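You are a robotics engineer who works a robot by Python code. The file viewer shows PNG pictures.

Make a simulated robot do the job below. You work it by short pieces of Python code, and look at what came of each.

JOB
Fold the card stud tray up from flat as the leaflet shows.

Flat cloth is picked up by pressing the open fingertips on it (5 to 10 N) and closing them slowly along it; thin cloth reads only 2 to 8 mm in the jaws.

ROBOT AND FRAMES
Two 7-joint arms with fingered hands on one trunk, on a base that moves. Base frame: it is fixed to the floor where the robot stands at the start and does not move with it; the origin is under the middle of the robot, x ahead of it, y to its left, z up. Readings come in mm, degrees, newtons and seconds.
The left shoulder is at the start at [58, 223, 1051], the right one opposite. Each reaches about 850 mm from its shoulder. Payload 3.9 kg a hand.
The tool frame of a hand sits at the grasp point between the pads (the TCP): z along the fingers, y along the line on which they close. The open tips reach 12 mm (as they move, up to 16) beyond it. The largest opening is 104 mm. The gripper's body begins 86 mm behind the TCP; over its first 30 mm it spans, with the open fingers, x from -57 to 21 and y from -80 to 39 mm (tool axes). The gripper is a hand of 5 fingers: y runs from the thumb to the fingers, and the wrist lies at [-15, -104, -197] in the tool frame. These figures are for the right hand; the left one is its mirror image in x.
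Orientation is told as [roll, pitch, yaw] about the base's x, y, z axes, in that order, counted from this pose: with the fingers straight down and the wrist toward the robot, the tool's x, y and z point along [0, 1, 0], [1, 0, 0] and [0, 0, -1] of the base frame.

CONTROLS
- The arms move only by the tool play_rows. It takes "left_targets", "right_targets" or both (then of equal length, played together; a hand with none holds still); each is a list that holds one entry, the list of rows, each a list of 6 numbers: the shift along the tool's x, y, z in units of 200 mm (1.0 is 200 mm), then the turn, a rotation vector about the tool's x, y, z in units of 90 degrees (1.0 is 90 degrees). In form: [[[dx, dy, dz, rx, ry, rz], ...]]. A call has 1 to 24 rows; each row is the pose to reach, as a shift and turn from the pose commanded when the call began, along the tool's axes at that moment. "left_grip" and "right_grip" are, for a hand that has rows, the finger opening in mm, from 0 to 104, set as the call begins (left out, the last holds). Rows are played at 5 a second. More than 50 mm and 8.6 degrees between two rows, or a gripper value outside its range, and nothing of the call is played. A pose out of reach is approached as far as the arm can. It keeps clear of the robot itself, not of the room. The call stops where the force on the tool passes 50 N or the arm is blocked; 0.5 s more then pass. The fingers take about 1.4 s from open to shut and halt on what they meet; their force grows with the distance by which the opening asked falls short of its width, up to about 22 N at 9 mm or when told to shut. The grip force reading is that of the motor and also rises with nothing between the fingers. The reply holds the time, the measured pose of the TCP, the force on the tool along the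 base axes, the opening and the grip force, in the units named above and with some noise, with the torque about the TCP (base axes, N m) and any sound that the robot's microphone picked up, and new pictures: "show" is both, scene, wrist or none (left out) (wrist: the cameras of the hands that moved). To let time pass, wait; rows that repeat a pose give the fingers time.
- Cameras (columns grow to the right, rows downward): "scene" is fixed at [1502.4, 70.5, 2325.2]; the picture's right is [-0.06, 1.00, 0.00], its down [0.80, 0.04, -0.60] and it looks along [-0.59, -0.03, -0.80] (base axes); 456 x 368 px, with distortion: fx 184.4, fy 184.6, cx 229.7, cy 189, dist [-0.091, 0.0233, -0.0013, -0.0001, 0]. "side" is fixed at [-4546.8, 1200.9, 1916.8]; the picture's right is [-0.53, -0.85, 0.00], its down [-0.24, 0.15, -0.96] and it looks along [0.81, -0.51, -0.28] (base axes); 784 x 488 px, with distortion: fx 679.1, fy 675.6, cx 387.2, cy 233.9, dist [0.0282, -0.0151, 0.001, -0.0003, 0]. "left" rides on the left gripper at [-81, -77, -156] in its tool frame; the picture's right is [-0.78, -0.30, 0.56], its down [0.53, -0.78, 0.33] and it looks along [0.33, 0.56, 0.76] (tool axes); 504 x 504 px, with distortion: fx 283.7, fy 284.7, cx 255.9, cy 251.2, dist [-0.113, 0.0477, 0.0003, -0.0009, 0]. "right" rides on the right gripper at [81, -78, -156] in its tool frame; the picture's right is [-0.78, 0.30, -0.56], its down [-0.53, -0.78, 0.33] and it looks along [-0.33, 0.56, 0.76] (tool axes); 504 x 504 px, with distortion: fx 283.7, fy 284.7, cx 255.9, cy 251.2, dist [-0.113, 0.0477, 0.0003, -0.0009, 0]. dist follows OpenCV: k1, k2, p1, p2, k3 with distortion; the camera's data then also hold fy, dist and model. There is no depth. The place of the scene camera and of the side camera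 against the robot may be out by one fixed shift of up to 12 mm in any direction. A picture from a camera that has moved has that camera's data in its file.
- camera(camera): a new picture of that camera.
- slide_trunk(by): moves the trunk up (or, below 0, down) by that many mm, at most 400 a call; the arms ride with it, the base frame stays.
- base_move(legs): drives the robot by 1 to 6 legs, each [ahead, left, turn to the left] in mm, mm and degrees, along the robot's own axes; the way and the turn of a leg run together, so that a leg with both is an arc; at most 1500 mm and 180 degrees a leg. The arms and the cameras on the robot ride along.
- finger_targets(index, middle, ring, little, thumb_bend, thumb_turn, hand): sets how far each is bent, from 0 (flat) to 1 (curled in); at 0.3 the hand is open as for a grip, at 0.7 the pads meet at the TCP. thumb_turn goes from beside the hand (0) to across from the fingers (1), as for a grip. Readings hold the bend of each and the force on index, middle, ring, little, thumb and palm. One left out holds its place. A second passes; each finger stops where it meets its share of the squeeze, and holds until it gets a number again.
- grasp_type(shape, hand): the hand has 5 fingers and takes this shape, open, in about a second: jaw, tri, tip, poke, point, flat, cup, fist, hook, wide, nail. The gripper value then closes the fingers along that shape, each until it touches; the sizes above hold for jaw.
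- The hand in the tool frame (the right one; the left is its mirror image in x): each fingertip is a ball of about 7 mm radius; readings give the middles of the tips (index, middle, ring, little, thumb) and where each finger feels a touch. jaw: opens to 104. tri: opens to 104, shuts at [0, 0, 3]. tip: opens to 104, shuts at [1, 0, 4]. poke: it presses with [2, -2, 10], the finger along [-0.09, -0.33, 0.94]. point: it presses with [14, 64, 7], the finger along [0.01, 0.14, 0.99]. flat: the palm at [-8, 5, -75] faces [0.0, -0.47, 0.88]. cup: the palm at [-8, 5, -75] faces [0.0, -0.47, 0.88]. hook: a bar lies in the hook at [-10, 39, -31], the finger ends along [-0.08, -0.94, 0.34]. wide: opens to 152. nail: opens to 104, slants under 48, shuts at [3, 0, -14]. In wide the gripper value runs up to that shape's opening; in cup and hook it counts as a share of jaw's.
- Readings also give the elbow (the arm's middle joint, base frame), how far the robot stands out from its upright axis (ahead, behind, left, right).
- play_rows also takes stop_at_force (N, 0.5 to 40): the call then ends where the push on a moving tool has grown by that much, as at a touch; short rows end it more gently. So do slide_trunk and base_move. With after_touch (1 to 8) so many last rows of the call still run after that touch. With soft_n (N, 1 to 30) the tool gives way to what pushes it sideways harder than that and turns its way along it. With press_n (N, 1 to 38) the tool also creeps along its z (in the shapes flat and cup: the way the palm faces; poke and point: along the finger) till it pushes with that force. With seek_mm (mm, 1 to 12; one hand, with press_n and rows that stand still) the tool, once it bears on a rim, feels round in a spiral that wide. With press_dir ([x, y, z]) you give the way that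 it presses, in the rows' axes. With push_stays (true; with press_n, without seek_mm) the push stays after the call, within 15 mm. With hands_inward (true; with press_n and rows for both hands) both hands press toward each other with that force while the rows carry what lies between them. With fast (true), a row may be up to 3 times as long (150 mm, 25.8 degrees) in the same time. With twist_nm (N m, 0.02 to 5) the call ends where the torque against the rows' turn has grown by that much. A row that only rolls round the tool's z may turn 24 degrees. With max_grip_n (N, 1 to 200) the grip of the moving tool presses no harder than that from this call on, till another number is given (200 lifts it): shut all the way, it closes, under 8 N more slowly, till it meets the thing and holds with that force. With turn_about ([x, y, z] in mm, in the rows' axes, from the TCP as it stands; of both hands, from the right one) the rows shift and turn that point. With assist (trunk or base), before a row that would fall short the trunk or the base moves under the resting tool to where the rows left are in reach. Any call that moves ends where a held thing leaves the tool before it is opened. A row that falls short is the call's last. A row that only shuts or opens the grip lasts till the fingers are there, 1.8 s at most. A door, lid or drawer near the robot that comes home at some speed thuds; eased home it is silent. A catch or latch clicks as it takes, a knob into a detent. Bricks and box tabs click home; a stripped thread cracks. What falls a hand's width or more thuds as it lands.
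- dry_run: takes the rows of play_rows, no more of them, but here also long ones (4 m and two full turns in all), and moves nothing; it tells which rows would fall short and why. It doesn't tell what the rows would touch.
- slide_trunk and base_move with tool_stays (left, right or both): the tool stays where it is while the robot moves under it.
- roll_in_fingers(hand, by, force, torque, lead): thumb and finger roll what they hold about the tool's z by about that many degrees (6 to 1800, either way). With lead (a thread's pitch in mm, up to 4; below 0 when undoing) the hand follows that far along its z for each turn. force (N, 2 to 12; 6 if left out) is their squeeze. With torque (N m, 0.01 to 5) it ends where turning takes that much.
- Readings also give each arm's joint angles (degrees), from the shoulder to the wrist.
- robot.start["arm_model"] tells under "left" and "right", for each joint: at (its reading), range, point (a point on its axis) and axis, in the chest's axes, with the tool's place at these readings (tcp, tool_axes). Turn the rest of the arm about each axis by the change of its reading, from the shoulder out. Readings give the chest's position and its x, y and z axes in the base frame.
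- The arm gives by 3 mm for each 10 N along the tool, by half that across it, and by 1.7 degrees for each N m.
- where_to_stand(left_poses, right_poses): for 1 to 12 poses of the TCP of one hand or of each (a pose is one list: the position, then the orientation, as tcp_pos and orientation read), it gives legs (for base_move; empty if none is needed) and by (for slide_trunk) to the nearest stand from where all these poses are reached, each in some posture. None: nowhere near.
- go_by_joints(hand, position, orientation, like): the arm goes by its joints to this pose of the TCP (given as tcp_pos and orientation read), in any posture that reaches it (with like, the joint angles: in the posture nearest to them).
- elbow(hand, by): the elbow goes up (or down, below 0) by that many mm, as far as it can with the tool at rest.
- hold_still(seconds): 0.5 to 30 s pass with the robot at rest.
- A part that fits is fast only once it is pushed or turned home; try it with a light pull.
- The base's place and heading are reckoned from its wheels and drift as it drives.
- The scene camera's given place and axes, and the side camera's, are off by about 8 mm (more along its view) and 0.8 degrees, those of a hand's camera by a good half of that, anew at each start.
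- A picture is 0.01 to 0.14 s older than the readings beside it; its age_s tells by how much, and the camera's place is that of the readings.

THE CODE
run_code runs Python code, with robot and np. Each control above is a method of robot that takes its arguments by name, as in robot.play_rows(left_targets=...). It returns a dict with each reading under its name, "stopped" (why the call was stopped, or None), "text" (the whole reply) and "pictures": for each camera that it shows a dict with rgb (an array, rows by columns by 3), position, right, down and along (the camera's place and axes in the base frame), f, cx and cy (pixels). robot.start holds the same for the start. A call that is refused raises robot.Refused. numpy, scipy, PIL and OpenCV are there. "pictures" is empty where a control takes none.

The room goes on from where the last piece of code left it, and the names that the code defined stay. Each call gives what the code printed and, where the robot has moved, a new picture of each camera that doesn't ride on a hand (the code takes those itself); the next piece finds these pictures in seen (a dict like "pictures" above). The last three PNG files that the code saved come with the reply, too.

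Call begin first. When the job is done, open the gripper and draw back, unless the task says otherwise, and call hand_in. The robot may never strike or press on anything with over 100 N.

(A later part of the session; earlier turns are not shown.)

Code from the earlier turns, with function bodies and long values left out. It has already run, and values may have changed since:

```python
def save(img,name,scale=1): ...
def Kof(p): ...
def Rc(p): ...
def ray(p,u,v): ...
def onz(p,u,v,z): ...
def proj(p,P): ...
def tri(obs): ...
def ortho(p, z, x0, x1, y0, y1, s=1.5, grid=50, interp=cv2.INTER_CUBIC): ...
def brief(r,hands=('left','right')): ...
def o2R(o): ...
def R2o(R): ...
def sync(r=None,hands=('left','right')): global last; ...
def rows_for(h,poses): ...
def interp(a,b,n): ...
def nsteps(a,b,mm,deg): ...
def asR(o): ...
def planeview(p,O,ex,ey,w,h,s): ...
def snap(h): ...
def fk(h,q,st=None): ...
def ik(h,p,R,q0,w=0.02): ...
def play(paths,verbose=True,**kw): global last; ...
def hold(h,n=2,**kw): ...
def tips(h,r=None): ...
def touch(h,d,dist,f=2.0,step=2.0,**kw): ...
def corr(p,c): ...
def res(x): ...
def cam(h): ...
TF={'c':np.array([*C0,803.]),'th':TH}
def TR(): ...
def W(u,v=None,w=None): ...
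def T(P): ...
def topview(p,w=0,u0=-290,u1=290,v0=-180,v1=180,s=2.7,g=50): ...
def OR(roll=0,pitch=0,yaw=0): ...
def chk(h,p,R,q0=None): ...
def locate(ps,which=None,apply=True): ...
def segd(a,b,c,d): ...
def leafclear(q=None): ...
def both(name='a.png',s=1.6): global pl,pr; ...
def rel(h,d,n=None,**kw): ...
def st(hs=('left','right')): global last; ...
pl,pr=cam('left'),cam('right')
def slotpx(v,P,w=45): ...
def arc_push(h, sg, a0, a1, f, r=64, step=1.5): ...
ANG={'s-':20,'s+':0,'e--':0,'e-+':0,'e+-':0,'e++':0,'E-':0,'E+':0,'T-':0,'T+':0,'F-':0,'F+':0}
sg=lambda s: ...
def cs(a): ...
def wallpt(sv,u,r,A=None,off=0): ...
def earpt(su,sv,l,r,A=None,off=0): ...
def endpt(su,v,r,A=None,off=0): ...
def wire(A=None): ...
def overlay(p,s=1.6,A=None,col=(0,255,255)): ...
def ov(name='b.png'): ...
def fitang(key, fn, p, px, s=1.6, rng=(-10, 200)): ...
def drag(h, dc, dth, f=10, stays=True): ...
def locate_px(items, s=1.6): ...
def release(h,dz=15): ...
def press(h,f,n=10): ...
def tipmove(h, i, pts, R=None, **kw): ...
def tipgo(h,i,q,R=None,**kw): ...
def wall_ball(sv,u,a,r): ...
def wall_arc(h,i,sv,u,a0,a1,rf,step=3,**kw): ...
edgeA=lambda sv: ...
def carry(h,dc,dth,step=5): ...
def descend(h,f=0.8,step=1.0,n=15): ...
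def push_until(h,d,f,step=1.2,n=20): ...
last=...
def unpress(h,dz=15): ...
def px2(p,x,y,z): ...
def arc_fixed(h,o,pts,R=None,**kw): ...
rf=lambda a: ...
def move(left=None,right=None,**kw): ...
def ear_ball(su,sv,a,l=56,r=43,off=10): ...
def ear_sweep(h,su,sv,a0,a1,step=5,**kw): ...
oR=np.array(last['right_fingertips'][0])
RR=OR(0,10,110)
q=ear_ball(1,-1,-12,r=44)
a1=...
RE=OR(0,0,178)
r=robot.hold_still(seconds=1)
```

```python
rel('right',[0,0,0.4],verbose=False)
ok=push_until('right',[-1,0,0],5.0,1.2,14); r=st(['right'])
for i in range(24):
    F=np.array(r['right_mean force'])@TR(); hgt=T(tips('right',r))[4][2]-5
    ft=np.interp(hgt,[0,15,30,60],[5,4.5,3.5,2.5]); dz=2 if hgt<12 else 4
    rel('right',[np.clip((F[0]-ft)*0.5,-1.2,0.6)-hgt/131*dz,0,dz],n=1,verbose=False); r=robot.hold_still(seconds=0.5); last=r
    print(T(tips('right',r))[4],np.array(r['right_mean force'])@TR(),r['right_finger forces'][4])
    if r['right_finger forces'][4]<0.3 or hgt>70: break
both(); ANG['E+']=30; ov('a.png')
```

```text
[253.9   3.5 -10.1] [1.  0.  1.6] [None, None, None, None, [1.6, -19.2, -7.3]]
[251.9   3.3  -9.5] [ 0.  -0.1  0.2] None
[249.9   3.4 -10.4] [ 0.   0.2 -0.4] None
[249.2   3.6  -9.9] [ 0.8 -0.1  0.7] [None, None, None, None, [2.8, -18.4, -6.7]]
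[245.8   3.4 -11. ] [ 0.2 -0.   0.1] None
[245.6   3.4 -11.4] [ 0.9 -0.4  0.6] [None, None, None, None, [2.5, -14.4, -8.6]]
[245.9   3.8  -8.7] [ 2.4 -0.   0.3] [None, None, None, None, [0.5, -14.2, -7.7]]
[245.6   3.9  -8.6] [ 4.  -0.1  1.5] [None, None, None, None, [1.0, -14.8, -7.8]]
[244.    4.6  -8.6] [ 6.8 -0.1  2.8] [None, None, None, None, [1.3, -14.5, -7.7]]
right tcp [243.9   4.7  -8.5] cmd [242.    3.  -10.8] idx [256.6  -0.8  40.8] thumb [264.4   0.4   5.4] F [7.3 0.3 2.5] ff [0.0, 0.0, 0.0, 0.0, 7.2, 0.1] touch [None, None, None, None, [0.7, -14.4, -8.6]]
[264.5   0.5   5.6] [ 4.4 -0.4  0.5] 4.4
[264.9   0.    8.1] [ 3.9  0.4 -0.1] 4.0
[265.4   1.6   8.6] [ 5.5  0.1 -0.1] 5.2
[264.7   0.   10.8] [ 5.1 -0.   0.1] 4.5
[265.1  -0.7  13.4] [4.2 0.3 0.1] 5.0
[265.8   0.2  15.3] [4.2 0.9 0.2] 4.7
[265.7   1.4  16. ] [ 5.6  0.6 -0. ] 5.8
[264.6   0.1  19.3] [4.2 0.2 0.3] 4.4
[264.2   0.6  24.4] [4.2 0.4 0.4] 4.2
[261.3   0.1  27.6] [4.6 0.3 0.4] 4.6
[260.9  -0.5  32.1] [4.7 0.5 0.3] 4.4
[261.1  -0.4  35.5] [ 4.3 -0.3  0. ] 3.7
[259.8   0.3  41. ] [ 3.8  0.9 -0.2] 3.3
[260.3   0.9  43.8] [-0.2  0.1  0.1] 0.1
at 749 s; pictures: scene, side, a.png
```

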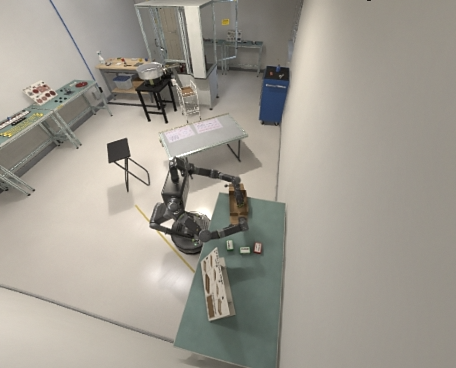

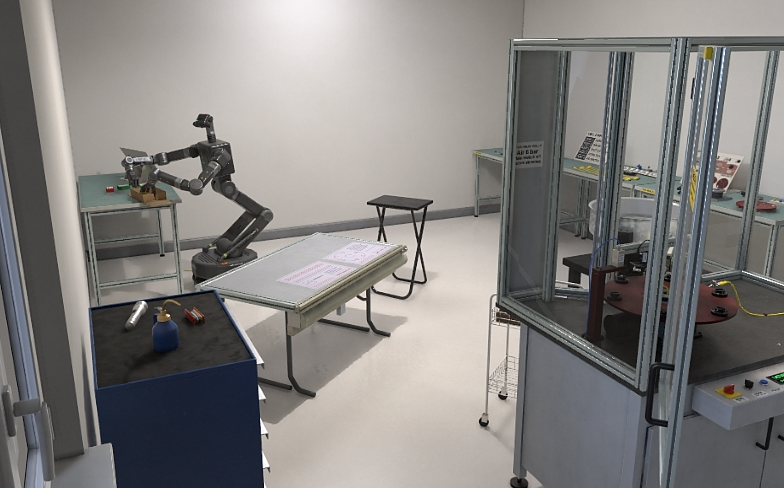

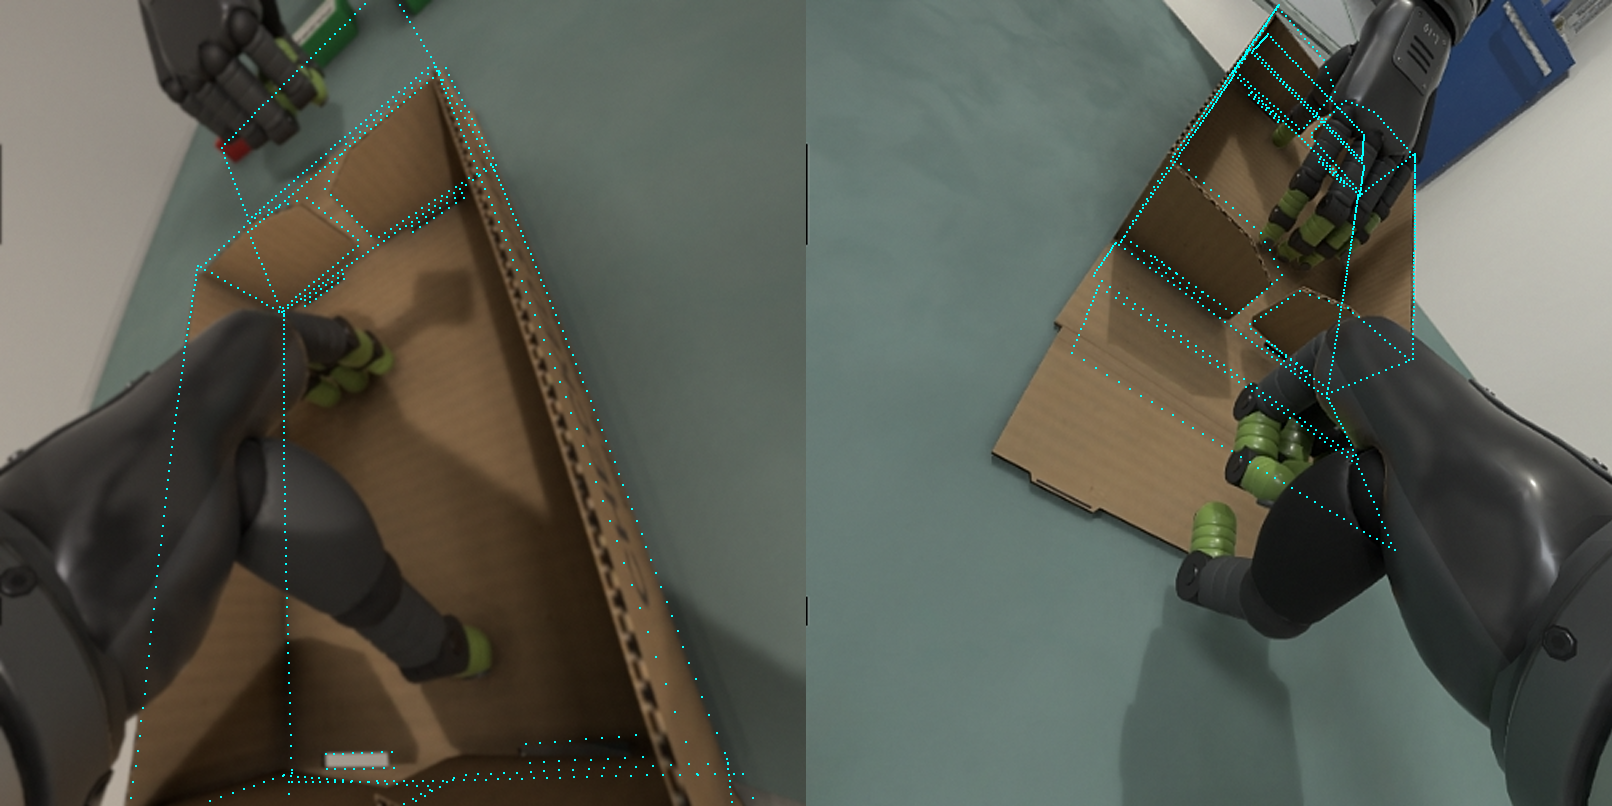

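```python
ANG['E+']=0
print(fitang('E+',lambda A:(endpt(1,-76,131,A),endpt(1,76,131,A)),pr,(1130-806,521),rng=(-5,20)))
sync(hands=('right',))
tipgo('right',4,[272,0,44],verbose=False); tipgo('right',4,[272,0,9],mm=8,verbose=False)
descend('right',f=0.4,step=0.7)
r=hold('right',12,press_n=7,press_dir=[0,1,0]); sync(r,('right',)); st(['right'])
r=hold('right',6,press_n=8,press_dir=[0,1,0]); sync(r,('right',)); st(['right'])
both(); ov('a.png')
```

```text
[(np.float64(0.0), np.float64(0.2))]
right tcp [250.8   3.9 -10.4] cmd [252.5   3.7 -13. ] idx [263.5  -1.6  38.9] thumb [270.2   0.2   4.6] F [ 1.1 -0.3  2.6] ff [0.0, 0.0, 0.0, 0.0, 2.8, 0.0] touch [None, None, None, None, [2.6, -19.9, -7.4]]
right tcp [246.2   3.9  -9.1] cmd [246.2   4.   -9.2] idx [258.7  -1.6  40.2] thumb [266.3   0.6   6.1] F [7.1 0.8 4.4] ff [0.1, 0.0, 0.0, 0.0, 9.2, 0.0] touch [None, None, None, None, [1.3, -17.4, -8.5]]
right tcp [245.9   4.   -8.9] cmd [245.9   4.   -8.9] idx [258.4  -1.5  40.4] thumb [266.9   0.1   5.4] F [8.1 0.5 4.6] ff [0.1, 0.0, 0.1, 0.1, 9.8, 0.0] touch [None, None, None, None, [1.2, -15.7, -7.7]]
at 763 s; pictures: scene, side, a.png
```

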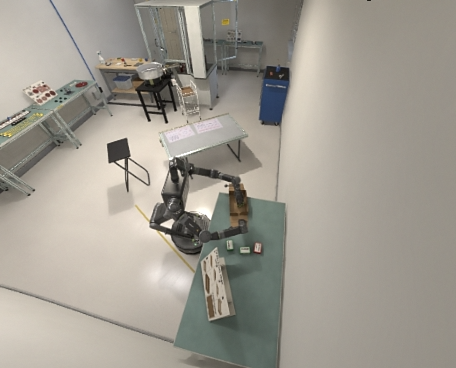

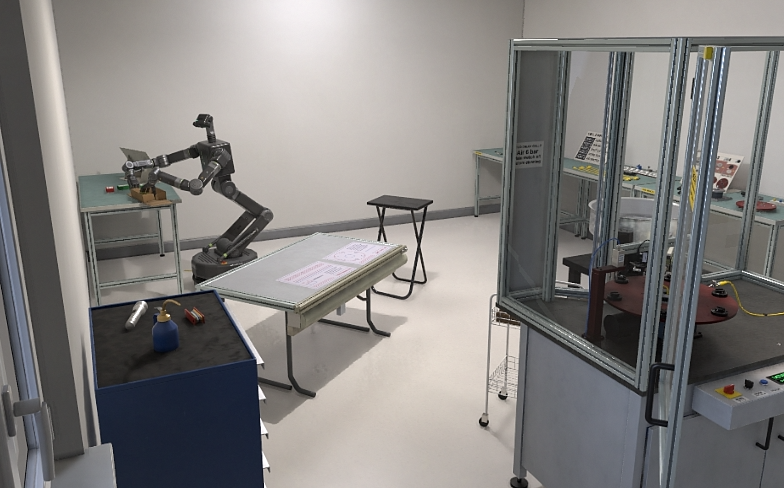

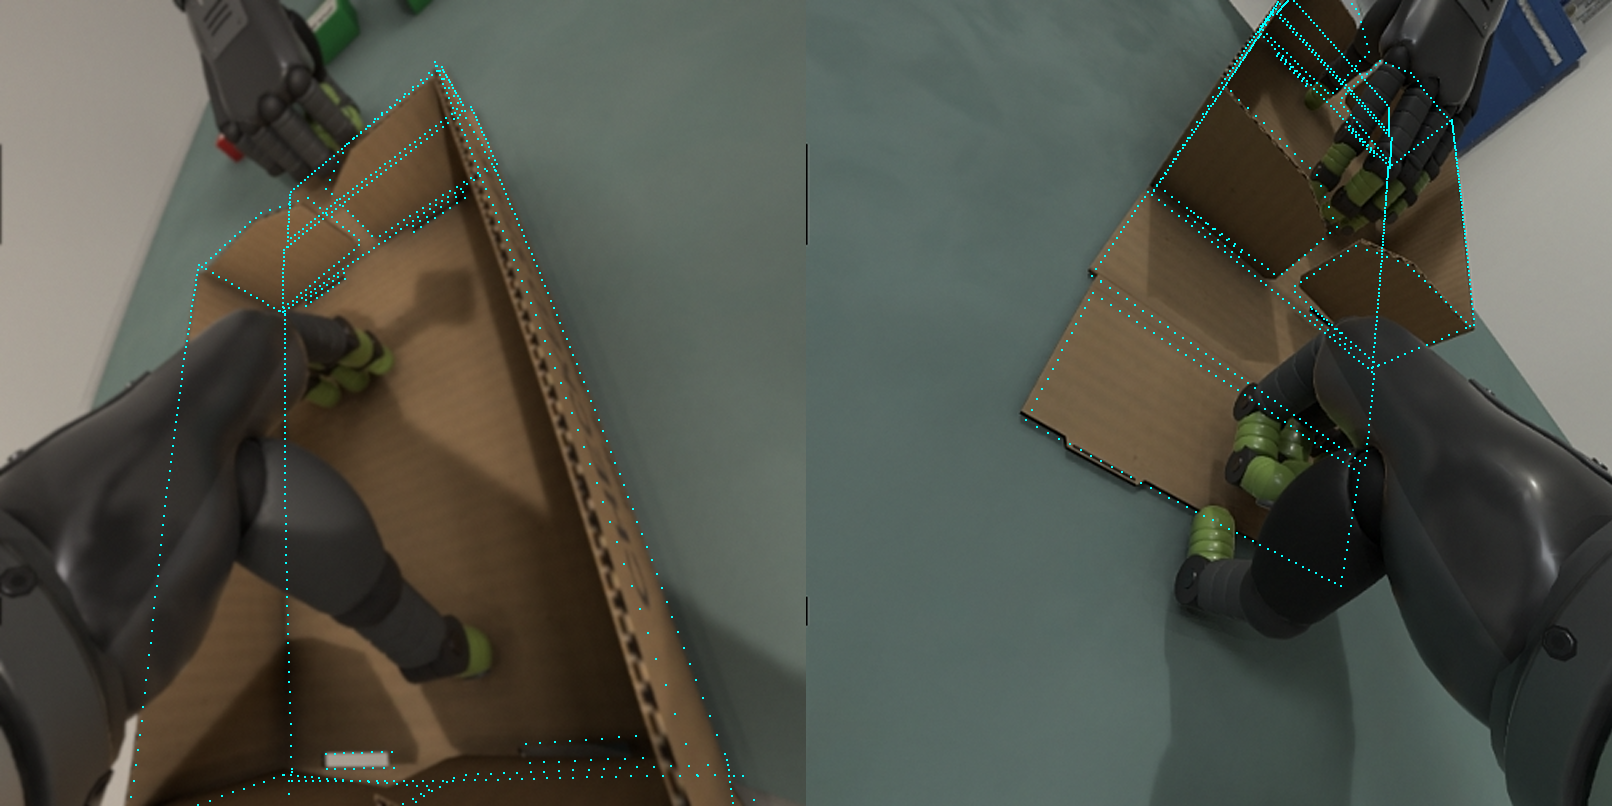

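```python
rel('right',[10,0,1.5],n=3,verbose=False); sync(hands=('right',))
tipgo('right',4,[276,-5,6],mm=5,verbose=False); st(['right'])
unpress('left',15)
move(left=(W(-40,-5,110),OR(0,0,10)),mm=20,verbose=False)
print(chk('left',W(-245,-25,0),OR(0,0,15)))
move(left=(W(-245,-25,110),OR(0,0,15)),verbose=False)
move(left=(W(-245,-25,14),OR(0,0,15)),mm=15,verbose=False); st(['left'])
both('b.png')
for i in range(4):
    rel('left',[0,0,-4],n=3,verbose=False); r=st(['left'])
both(); ov('a.png')
```

```text
right tcp [257.8   0.  -10.5] cmd [257.2  -1.3  -9. ] idx [270.4  -5.5  38.8] thumb [276.6  -3.7   4.5] F [0.1 0.1 0.3] ff [0.0, 0.0, 0.0, 0.0, 0.0, 0.1] touch None
(array([ 43.,  46., -24.,  90.,  82., -84., -48.]), np.float64(0.0), array([  97., -325.,  916.]))
left tcp [-244.9  -24.2   13.9] cmd [-245.  -25.   14.] idx [-180.5  -13.8   15.3] thumb [-308.1  -42.1   16. ] F [ 0.  -0.  -0.4] ff [0.0, 0.0, 0.1, 0.1, 0.1, 0.0] touch None
left tcp [-246.2  -24.3    9.7] cmd [-245.  -25.   10.] idx [-181.9  -13.8   11.1] thumb [-309.5  -42.1   11.8] F [ 0.1 -0.1  0.2] ff [0.0, 0.1, 0.0, 0.0, 0.0, 0.0] touch None
left tcp [-244.9  -23.7    4.2] cmd [-245.  -25.    6.] idx [-180.5  -13.4    5.7] thumb [-308.2  -41.4    6.2] F [-0.2 -0.7  1. ] ff [0.1, 0.8, 0.1, 0.0, 0.0, 0.0] touch [None, [6.5, 70.0, 7.5], None, None, None]
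left tcp [-245.7  -24.4    1.3] cmd [-245.  -25.    2.] idx [-181.3  -14.     2.9] thumb [-308.9  -42.1    3.2] F [0.4 0.3 1.3] ff [0.0, 1.1, 0.1, 0.1, 0.1, 0.0] touch [None, [6.1, 70.5, 7.2], None, None, None]
left tcp [-245.7  -24.1   -1.8] cmd [-245.  -25.   -2.] idx [-181.3  -13.6   -0.2] thumb [-308.9  -41.9    0.1] F [0.3 0.1 1.7] ff [0.0, 1.7, 0.0, 0.0, 0.0, 0.0] touch [None, [6.9, 68.7, 8.1], None, None, None]
at 780 s; pictures: scene, side, b.png, a.png
```

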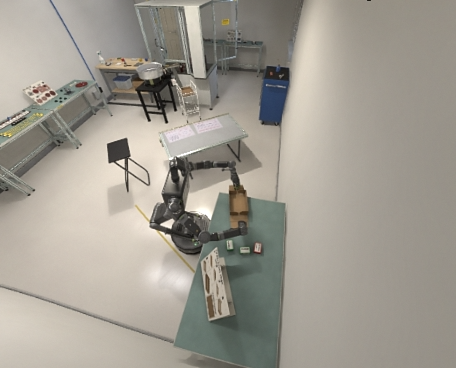

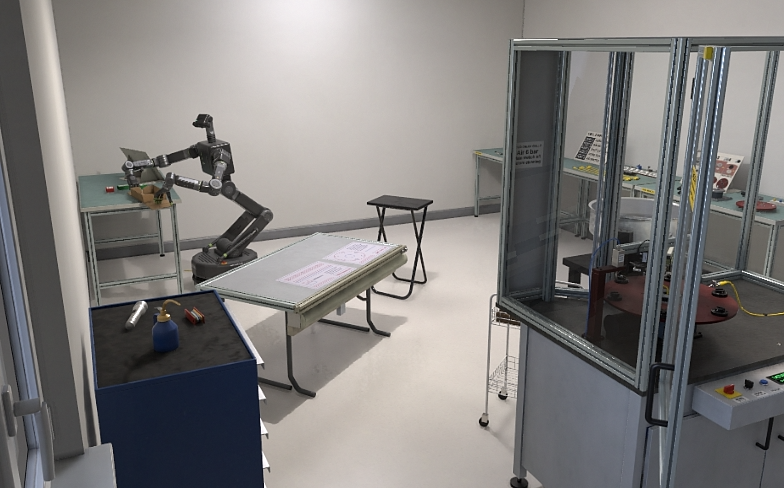

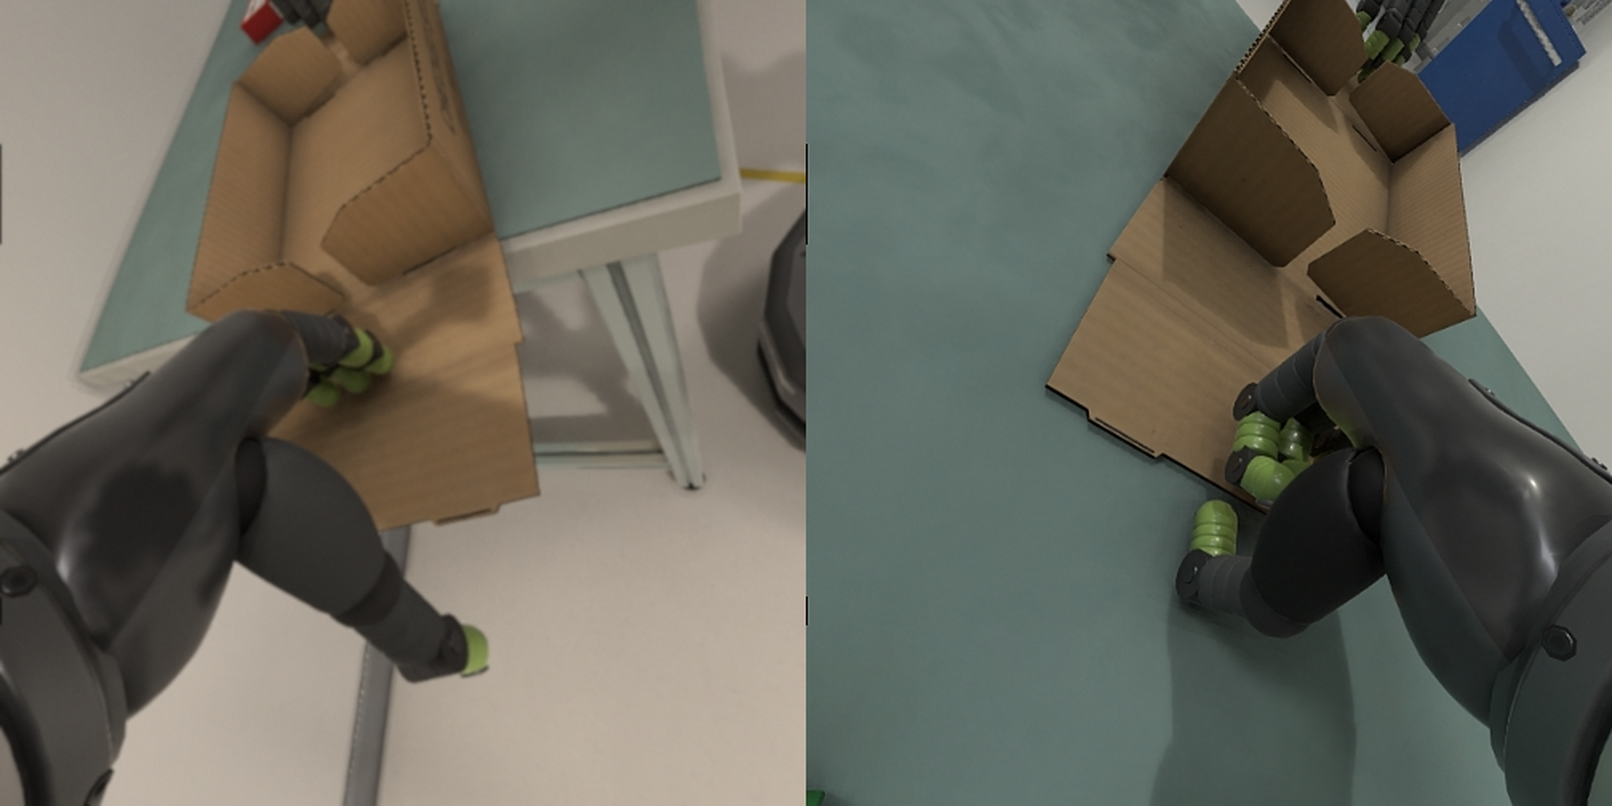

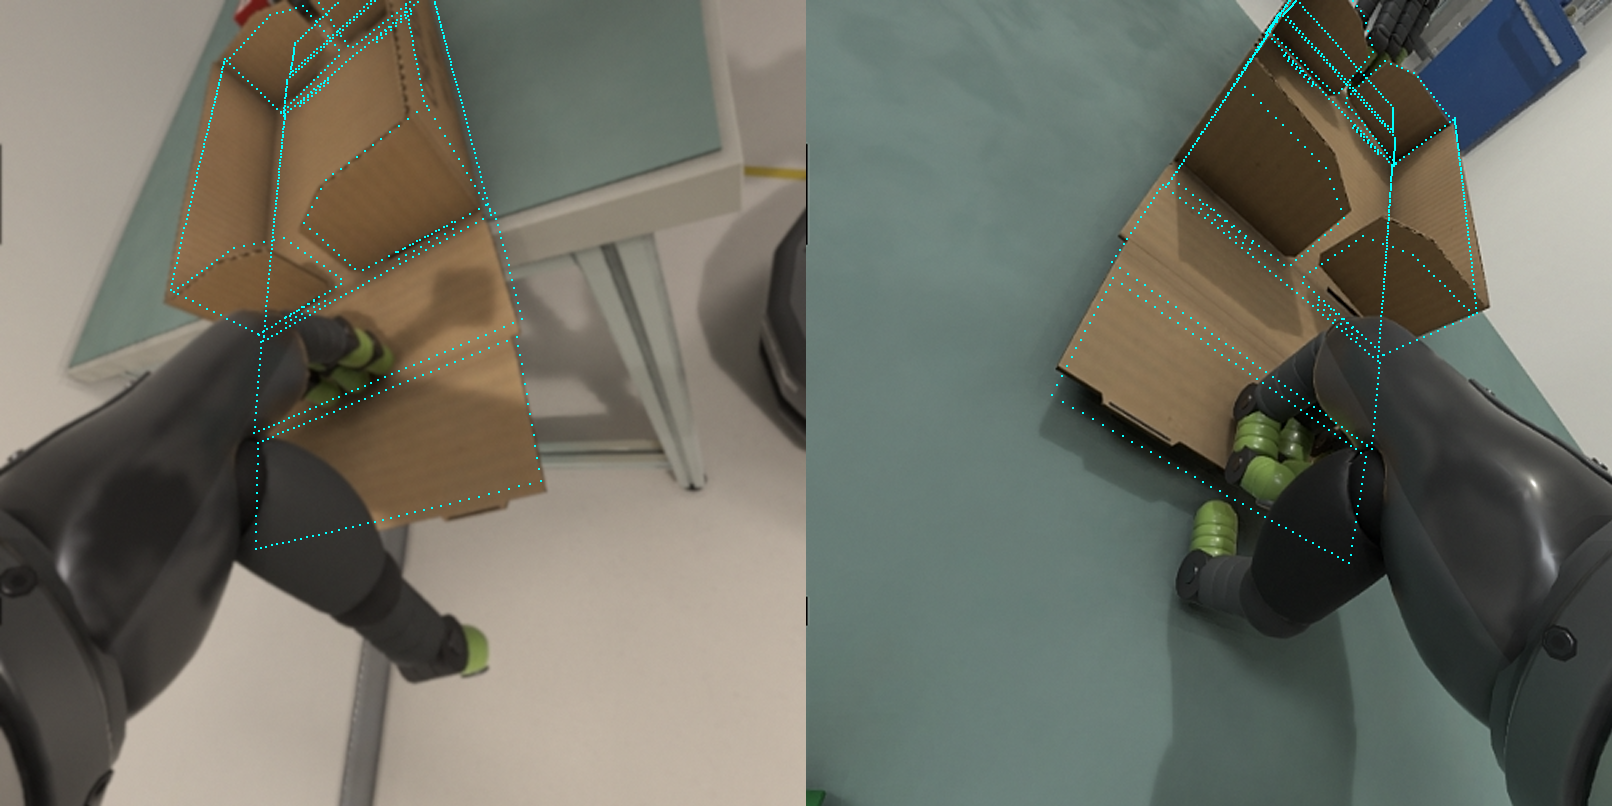

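```python
tipgo('right',4,[276,-5,8],OR(0,-8,178),mm=3,deg=2,verbose=False); st()
rel('left',[0,0,-2],n=2,verbose=False); st()
tipgo('right',4,[254,-5,8],mm=2,verbose=False); st()
both()
```

```text
left tcp [-246.9  -24.1   -2.7] cmd [-245.  -25.   -2.] idx [-182.5  -13.6   -1.2] thumb [-310.1  -41.9   -0.7] F [-0.6  0.1  0.8] ff [0.0, 1.4, 0.0, 0.0, 0.0, 0.0] touch [None, [6.8, 69.1, 6.6], None, None, None]
right tcp [255.9  -0.2  -5.4] cmd [255.3  -1.4  -4.3] idx [275.   -5.3  41.8] thumb [276.6  -3.7   7. ] F [ 0.1  0.  -0.2] ff [0.0, 0.1, 0.0, 0.1, 0.1, 0.0] touch None
left tcp [-246.4  -24.9   -4.5] cmd [-245.  -25.   -4.] idx [-182.   -14.4   -2.9] thumb [-309.6  -42.7   -2.6] F [-0.9 -0.1  1.6] ff [0.0, 1.9, 0.0, 0.0, 0.1, 0.1] touch [None, [7.5, 71.1, 7.6], None, None, None]
right tcp [255.8  -0.1  -5.4] cmd [255.3  -1.4  -4.3] idx [274.9  -5.3  41.8] thumb [276.5  -3.7   7. ] F [ 0.1 -0.1  0. ] ff [0.1, 0.1, 0.0, 0.0, 0.1, 0.0] touch None
left tcp [-245.9  -24.8   -4.6] cmd [-245.  -25.   -4.] idx [-181.5  -14.3   -3. ] thumb [-309.2  -42.6   -2.7] F [-0.1  0.3  1.3] ff [0.0, 1.3, 0.0, 0.0, 0.2, 0.0] touch [None, [7.2, 68.7, 7.7], None, None, None]
right tcp [234.9  -0.4  -5.1] cmd [233.3  -1.4  -4.3] idx [254.   -5.6  42.1] thumb [255.5  -4.    7.3] F [-0.1  0.1  0.4] ff [0.1, 0.1, 0.1, 0.0, 0.0, 0.1] touch None
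at 787 s; pictures: scene, side, a.png
```

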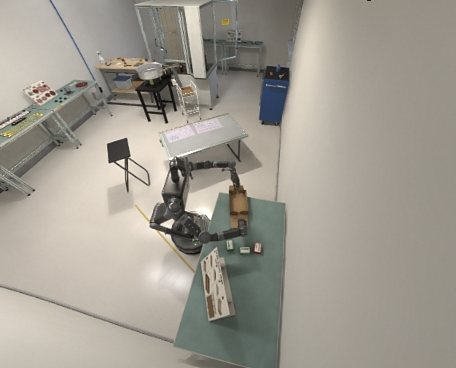

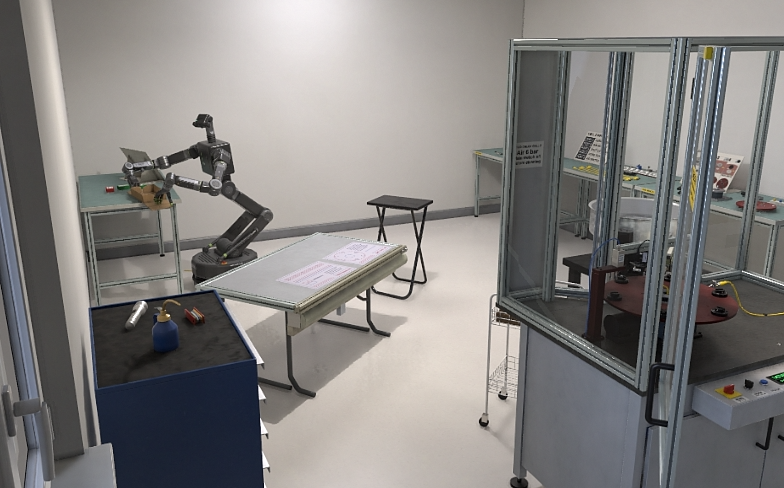

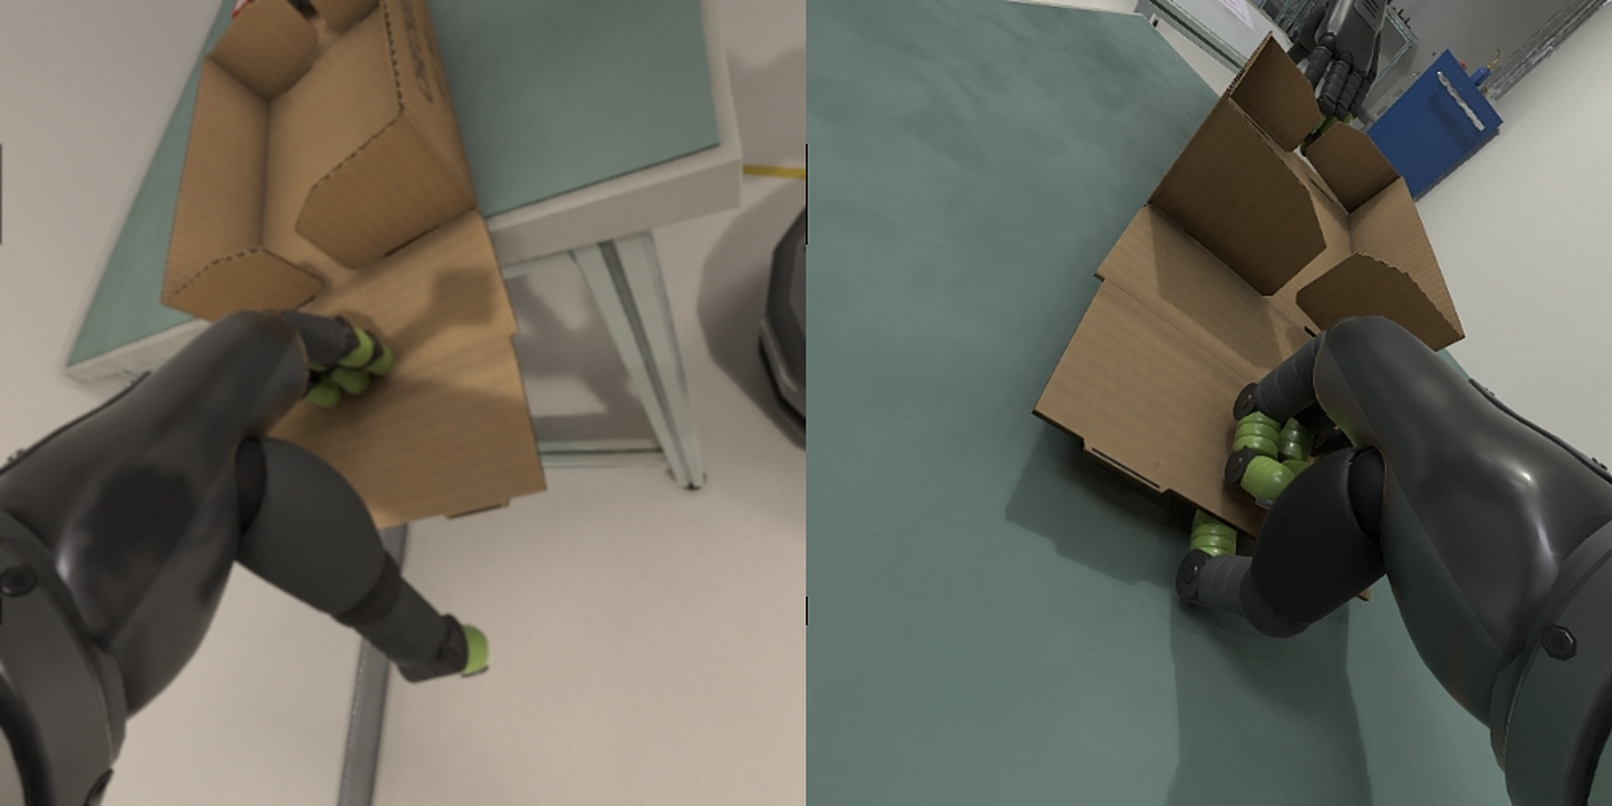

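```python
tipgo('right',4,[249,-5,8],mm=2,verbose=False)
rel('left',[0,0,18],n=8,verbose=False); sync(hands=('left',))
move(left=(W(-245,-25,110),OR(0,0,15)),verbose=False)
move(left=(W(-28,-5,110),OR(0,-0.5,10)),verbose=False)
move(left=(W(-28,-5,22),OR(0,-0.5,10)),mm=15,verbose=False)
rel('left',[0,0,-12],n=6,verbose=False); press('left',20,14); st(['right'])
both(); ANG['E+']=7; ov('a.png')
```

```text
left tcp [-26.3  -3.9   4.2] cmd [-25.7  -5.    5.1] idx [38.7  1.1  7.3] thumb [-92.7 -17.1   5.7] F [-1.7 -3.6 19.9] ff [0.0, 10.3, 0.1, 0.0, 9.8, 0.1] touch [None, [9.0, 71.3, 7.0], None, None, [-2.5, -71.8, 4.0]]
right tcp [229.6  -2.2  -4.3] cmd [228.3  -1.4  -4.3] idx [248.7  -7.4  42.9] thumb [250.3  -5.8   8. ] F [-0.2  0.2 -0.3] ff [0.1, 0.1, 0.1, 0.1, 0.4, 0.0] touch [None, None, None, None, [3.4, -16.2, -21.9]]
at 803 s; pictures: scene, side, a.png
```

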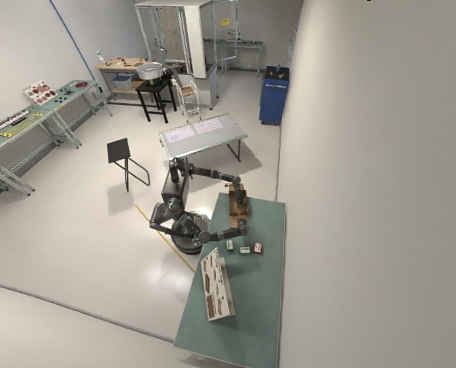

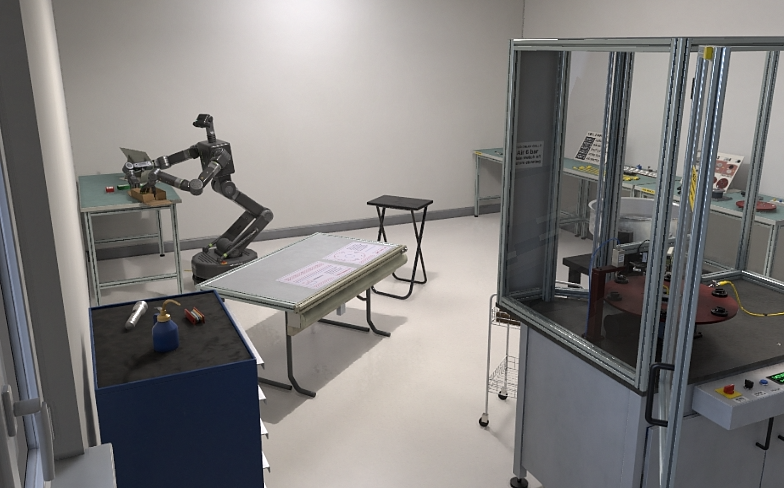

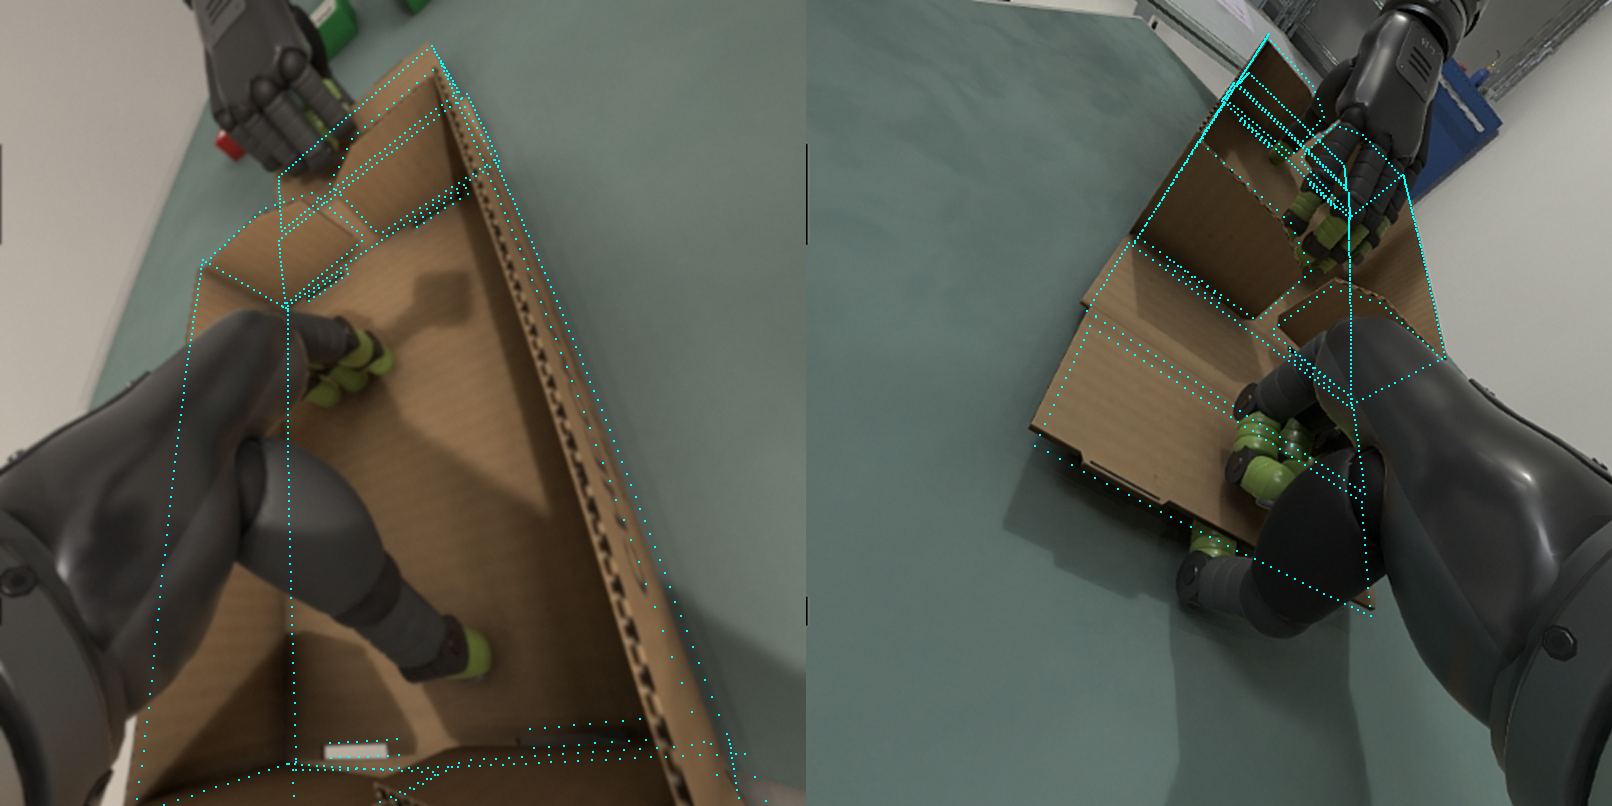

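```python
TF['c']=W(-2.5,0,0); sync(hands=('right',)); oR=np.array(last['right_fingertips'][4])
def end_ball(su,a,r,v=-4,off=10):
    c,s=cs(a); return np.array([su*(129+r*c+off*s),v,r*s-off*c])
def end_sweep(h,su,o,a0,a1,rf,R=None,step=2.5,v=-4):
    n=int(np.ceil(abs(a1-a0)/step)); return arc_fixed(h,o,[end_ball(su,a,rf(a),v) for a in np.linspace(a0,a1,n+1)[1:]],R)
rf=lambda a:np.interp(a,[0,30,100],[123,121,117])
for a0,a1 in ((8,30),(30,55),(55,78),(78,92)):
    end_sweep('right',1,oR,a0,a1,rf); r=st(['right'])
    if np.linalg.norm(r['right_mean force'])>6: break
both(); ANG['E+']=85; ANG['T+']=8; ANG['F+']=8; ov('b.png')
```

```text
right tcp [218.3   0.8  38.9] cmd [218.1  -0.4  39.5] idx [237.5  -4.5  86.1] thumb [239.9  -2.8  50.8] F [ 1.3 -0.6 -1.2] ff [0.1, 0.0, 0.0, 0.0, 1.2, 0.0] touch [None, None, None, None, [2.6, -14.4, -20.3]]
right tcp [183.5   2.3  76.8] cmd [185.1  -0.4  79.9] idx [202.7  -2.9 124. ] thumb [205.1  -1.3  88.7] F [ 1.1  0.  -1. ] ff [0.0, 0.0, 0.0, 0.1, 1.2, 0.1] touch [None, None, None, None, [3.7, -12.9, -16.9]]
right tcp [142.7   2.9 100.2] cmd [142.7  -0.4 101.3] idx [161.9  -2.4 147.4] thumb [164.4  -0.8 112.1] F [ 1.3  0.1 -0.6] ff [0.0, 0.0, 0.0, 0.0, 0.9, 0.0] touch [None, None, None, None, [3.2, -13.0, -14.7]]
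right tcp [113.6   1.2 105.7] cmd [114.2  -0.4 105.4] idx [132.8  -4.  152.9] thumb [135.2  -2.4 117.6] F [ 1.   0.3 -0.1] ff [0.0, 0.0, 0.0, 0.0, 0.9, 0.0] touch [None, None, None, None, [-1.3, -13.9, -6.5]]
at 815 s; pictures: scene, side, a.png, b.png
```

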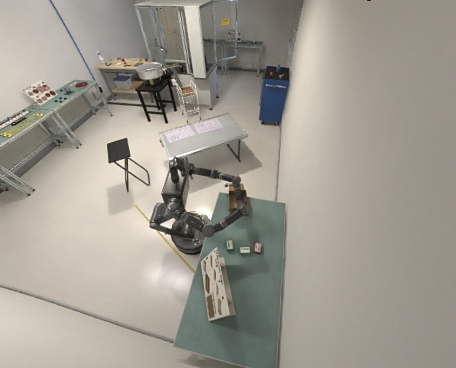

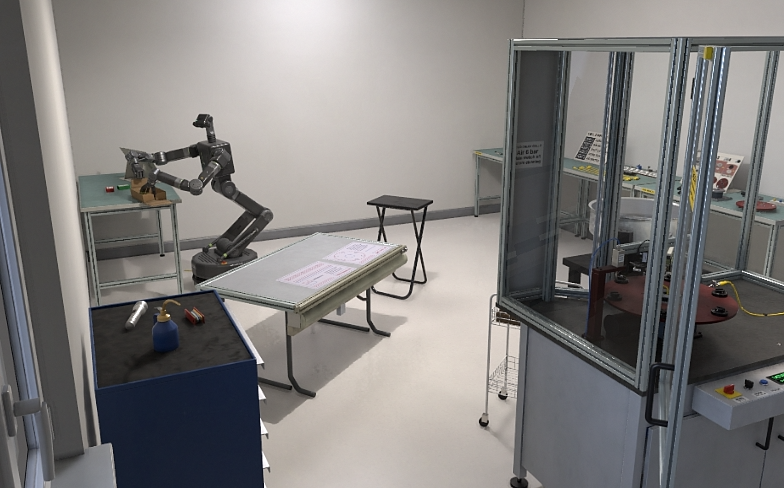

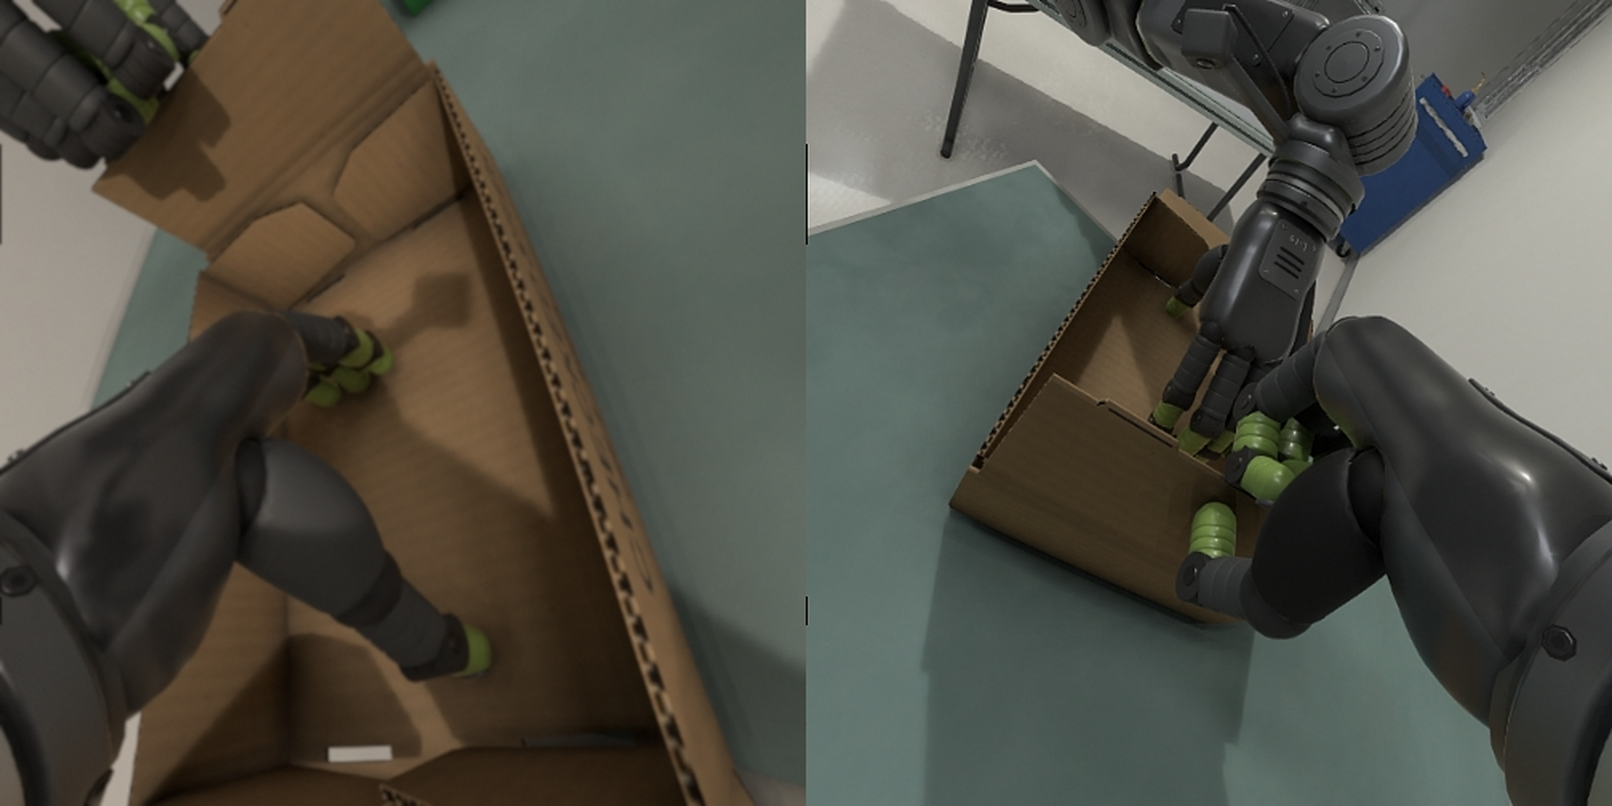

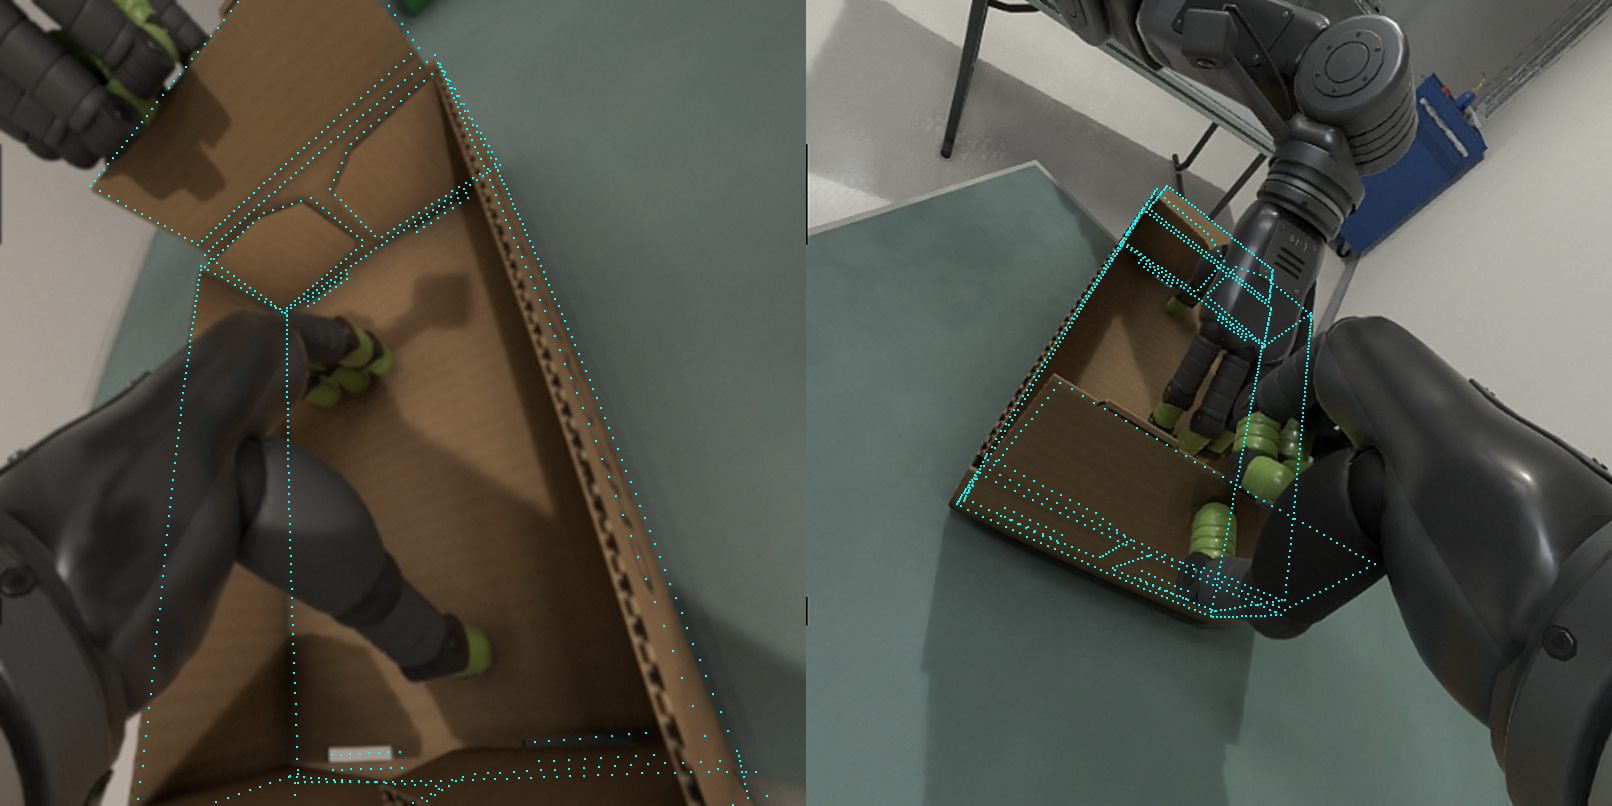

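```python
for a0,a1 in ((92,98),(98,104)):
    end_sweep('right',1,oR,a0,a1,lambda a:117); r=st(['right'])
both(); ANG['E+']=90; ANG['T+']=14; ANG['F+']=14; ov('b.png')
end_sweep('right',1,oR,104,48,lambda a:118); r=st(['right'])
rel('right',[25,0,0],verbose=False); rel('right',[0,0,50],verbose=False)
both(); ANG['E+']=60; ANG['T+']=3; ANG['F+']=3; ov('a.png')
```

```text
right tcp [102.    2.  104.1] cmd [101.9  -0.4 104.9] idx [121.2  -3.3 151.3] thumb [123.7  -1.7 116. ] F [ 2.   0.1 -0.2] ff [0.0, 0.1, 0.1, 0.1, 1.6, 0.1] touch [None, None, None, None, [-0.8, -14.0, -6.6]]
right tcp [ 88.3   2.7 103.4] cmd [ 89.7  -0.4 103.6] idx [107.4  -2.5 150.6] thumb [110.   -0.9 115.4] F [ 2.2 -0.7  0.7] ff [0.0, 0.0, 0.0, 0.0, 2.4, 0.0] touch [None, None, None, None, [-0.9, -14.6, -7.5]]
right tcp [194.1   3.7  67.9] cmd [194.7  -0.4  68.7] idx [213.3  -1.4 115.1] thumb [214.9   0.1  80.1] F [-0.4  0.2  0.3] ff [0.1, 0.1, 0.1, 0.0, 0.1, 0.0] touch None
at 826 s; pictures: scene, side, b.png, a.png
```

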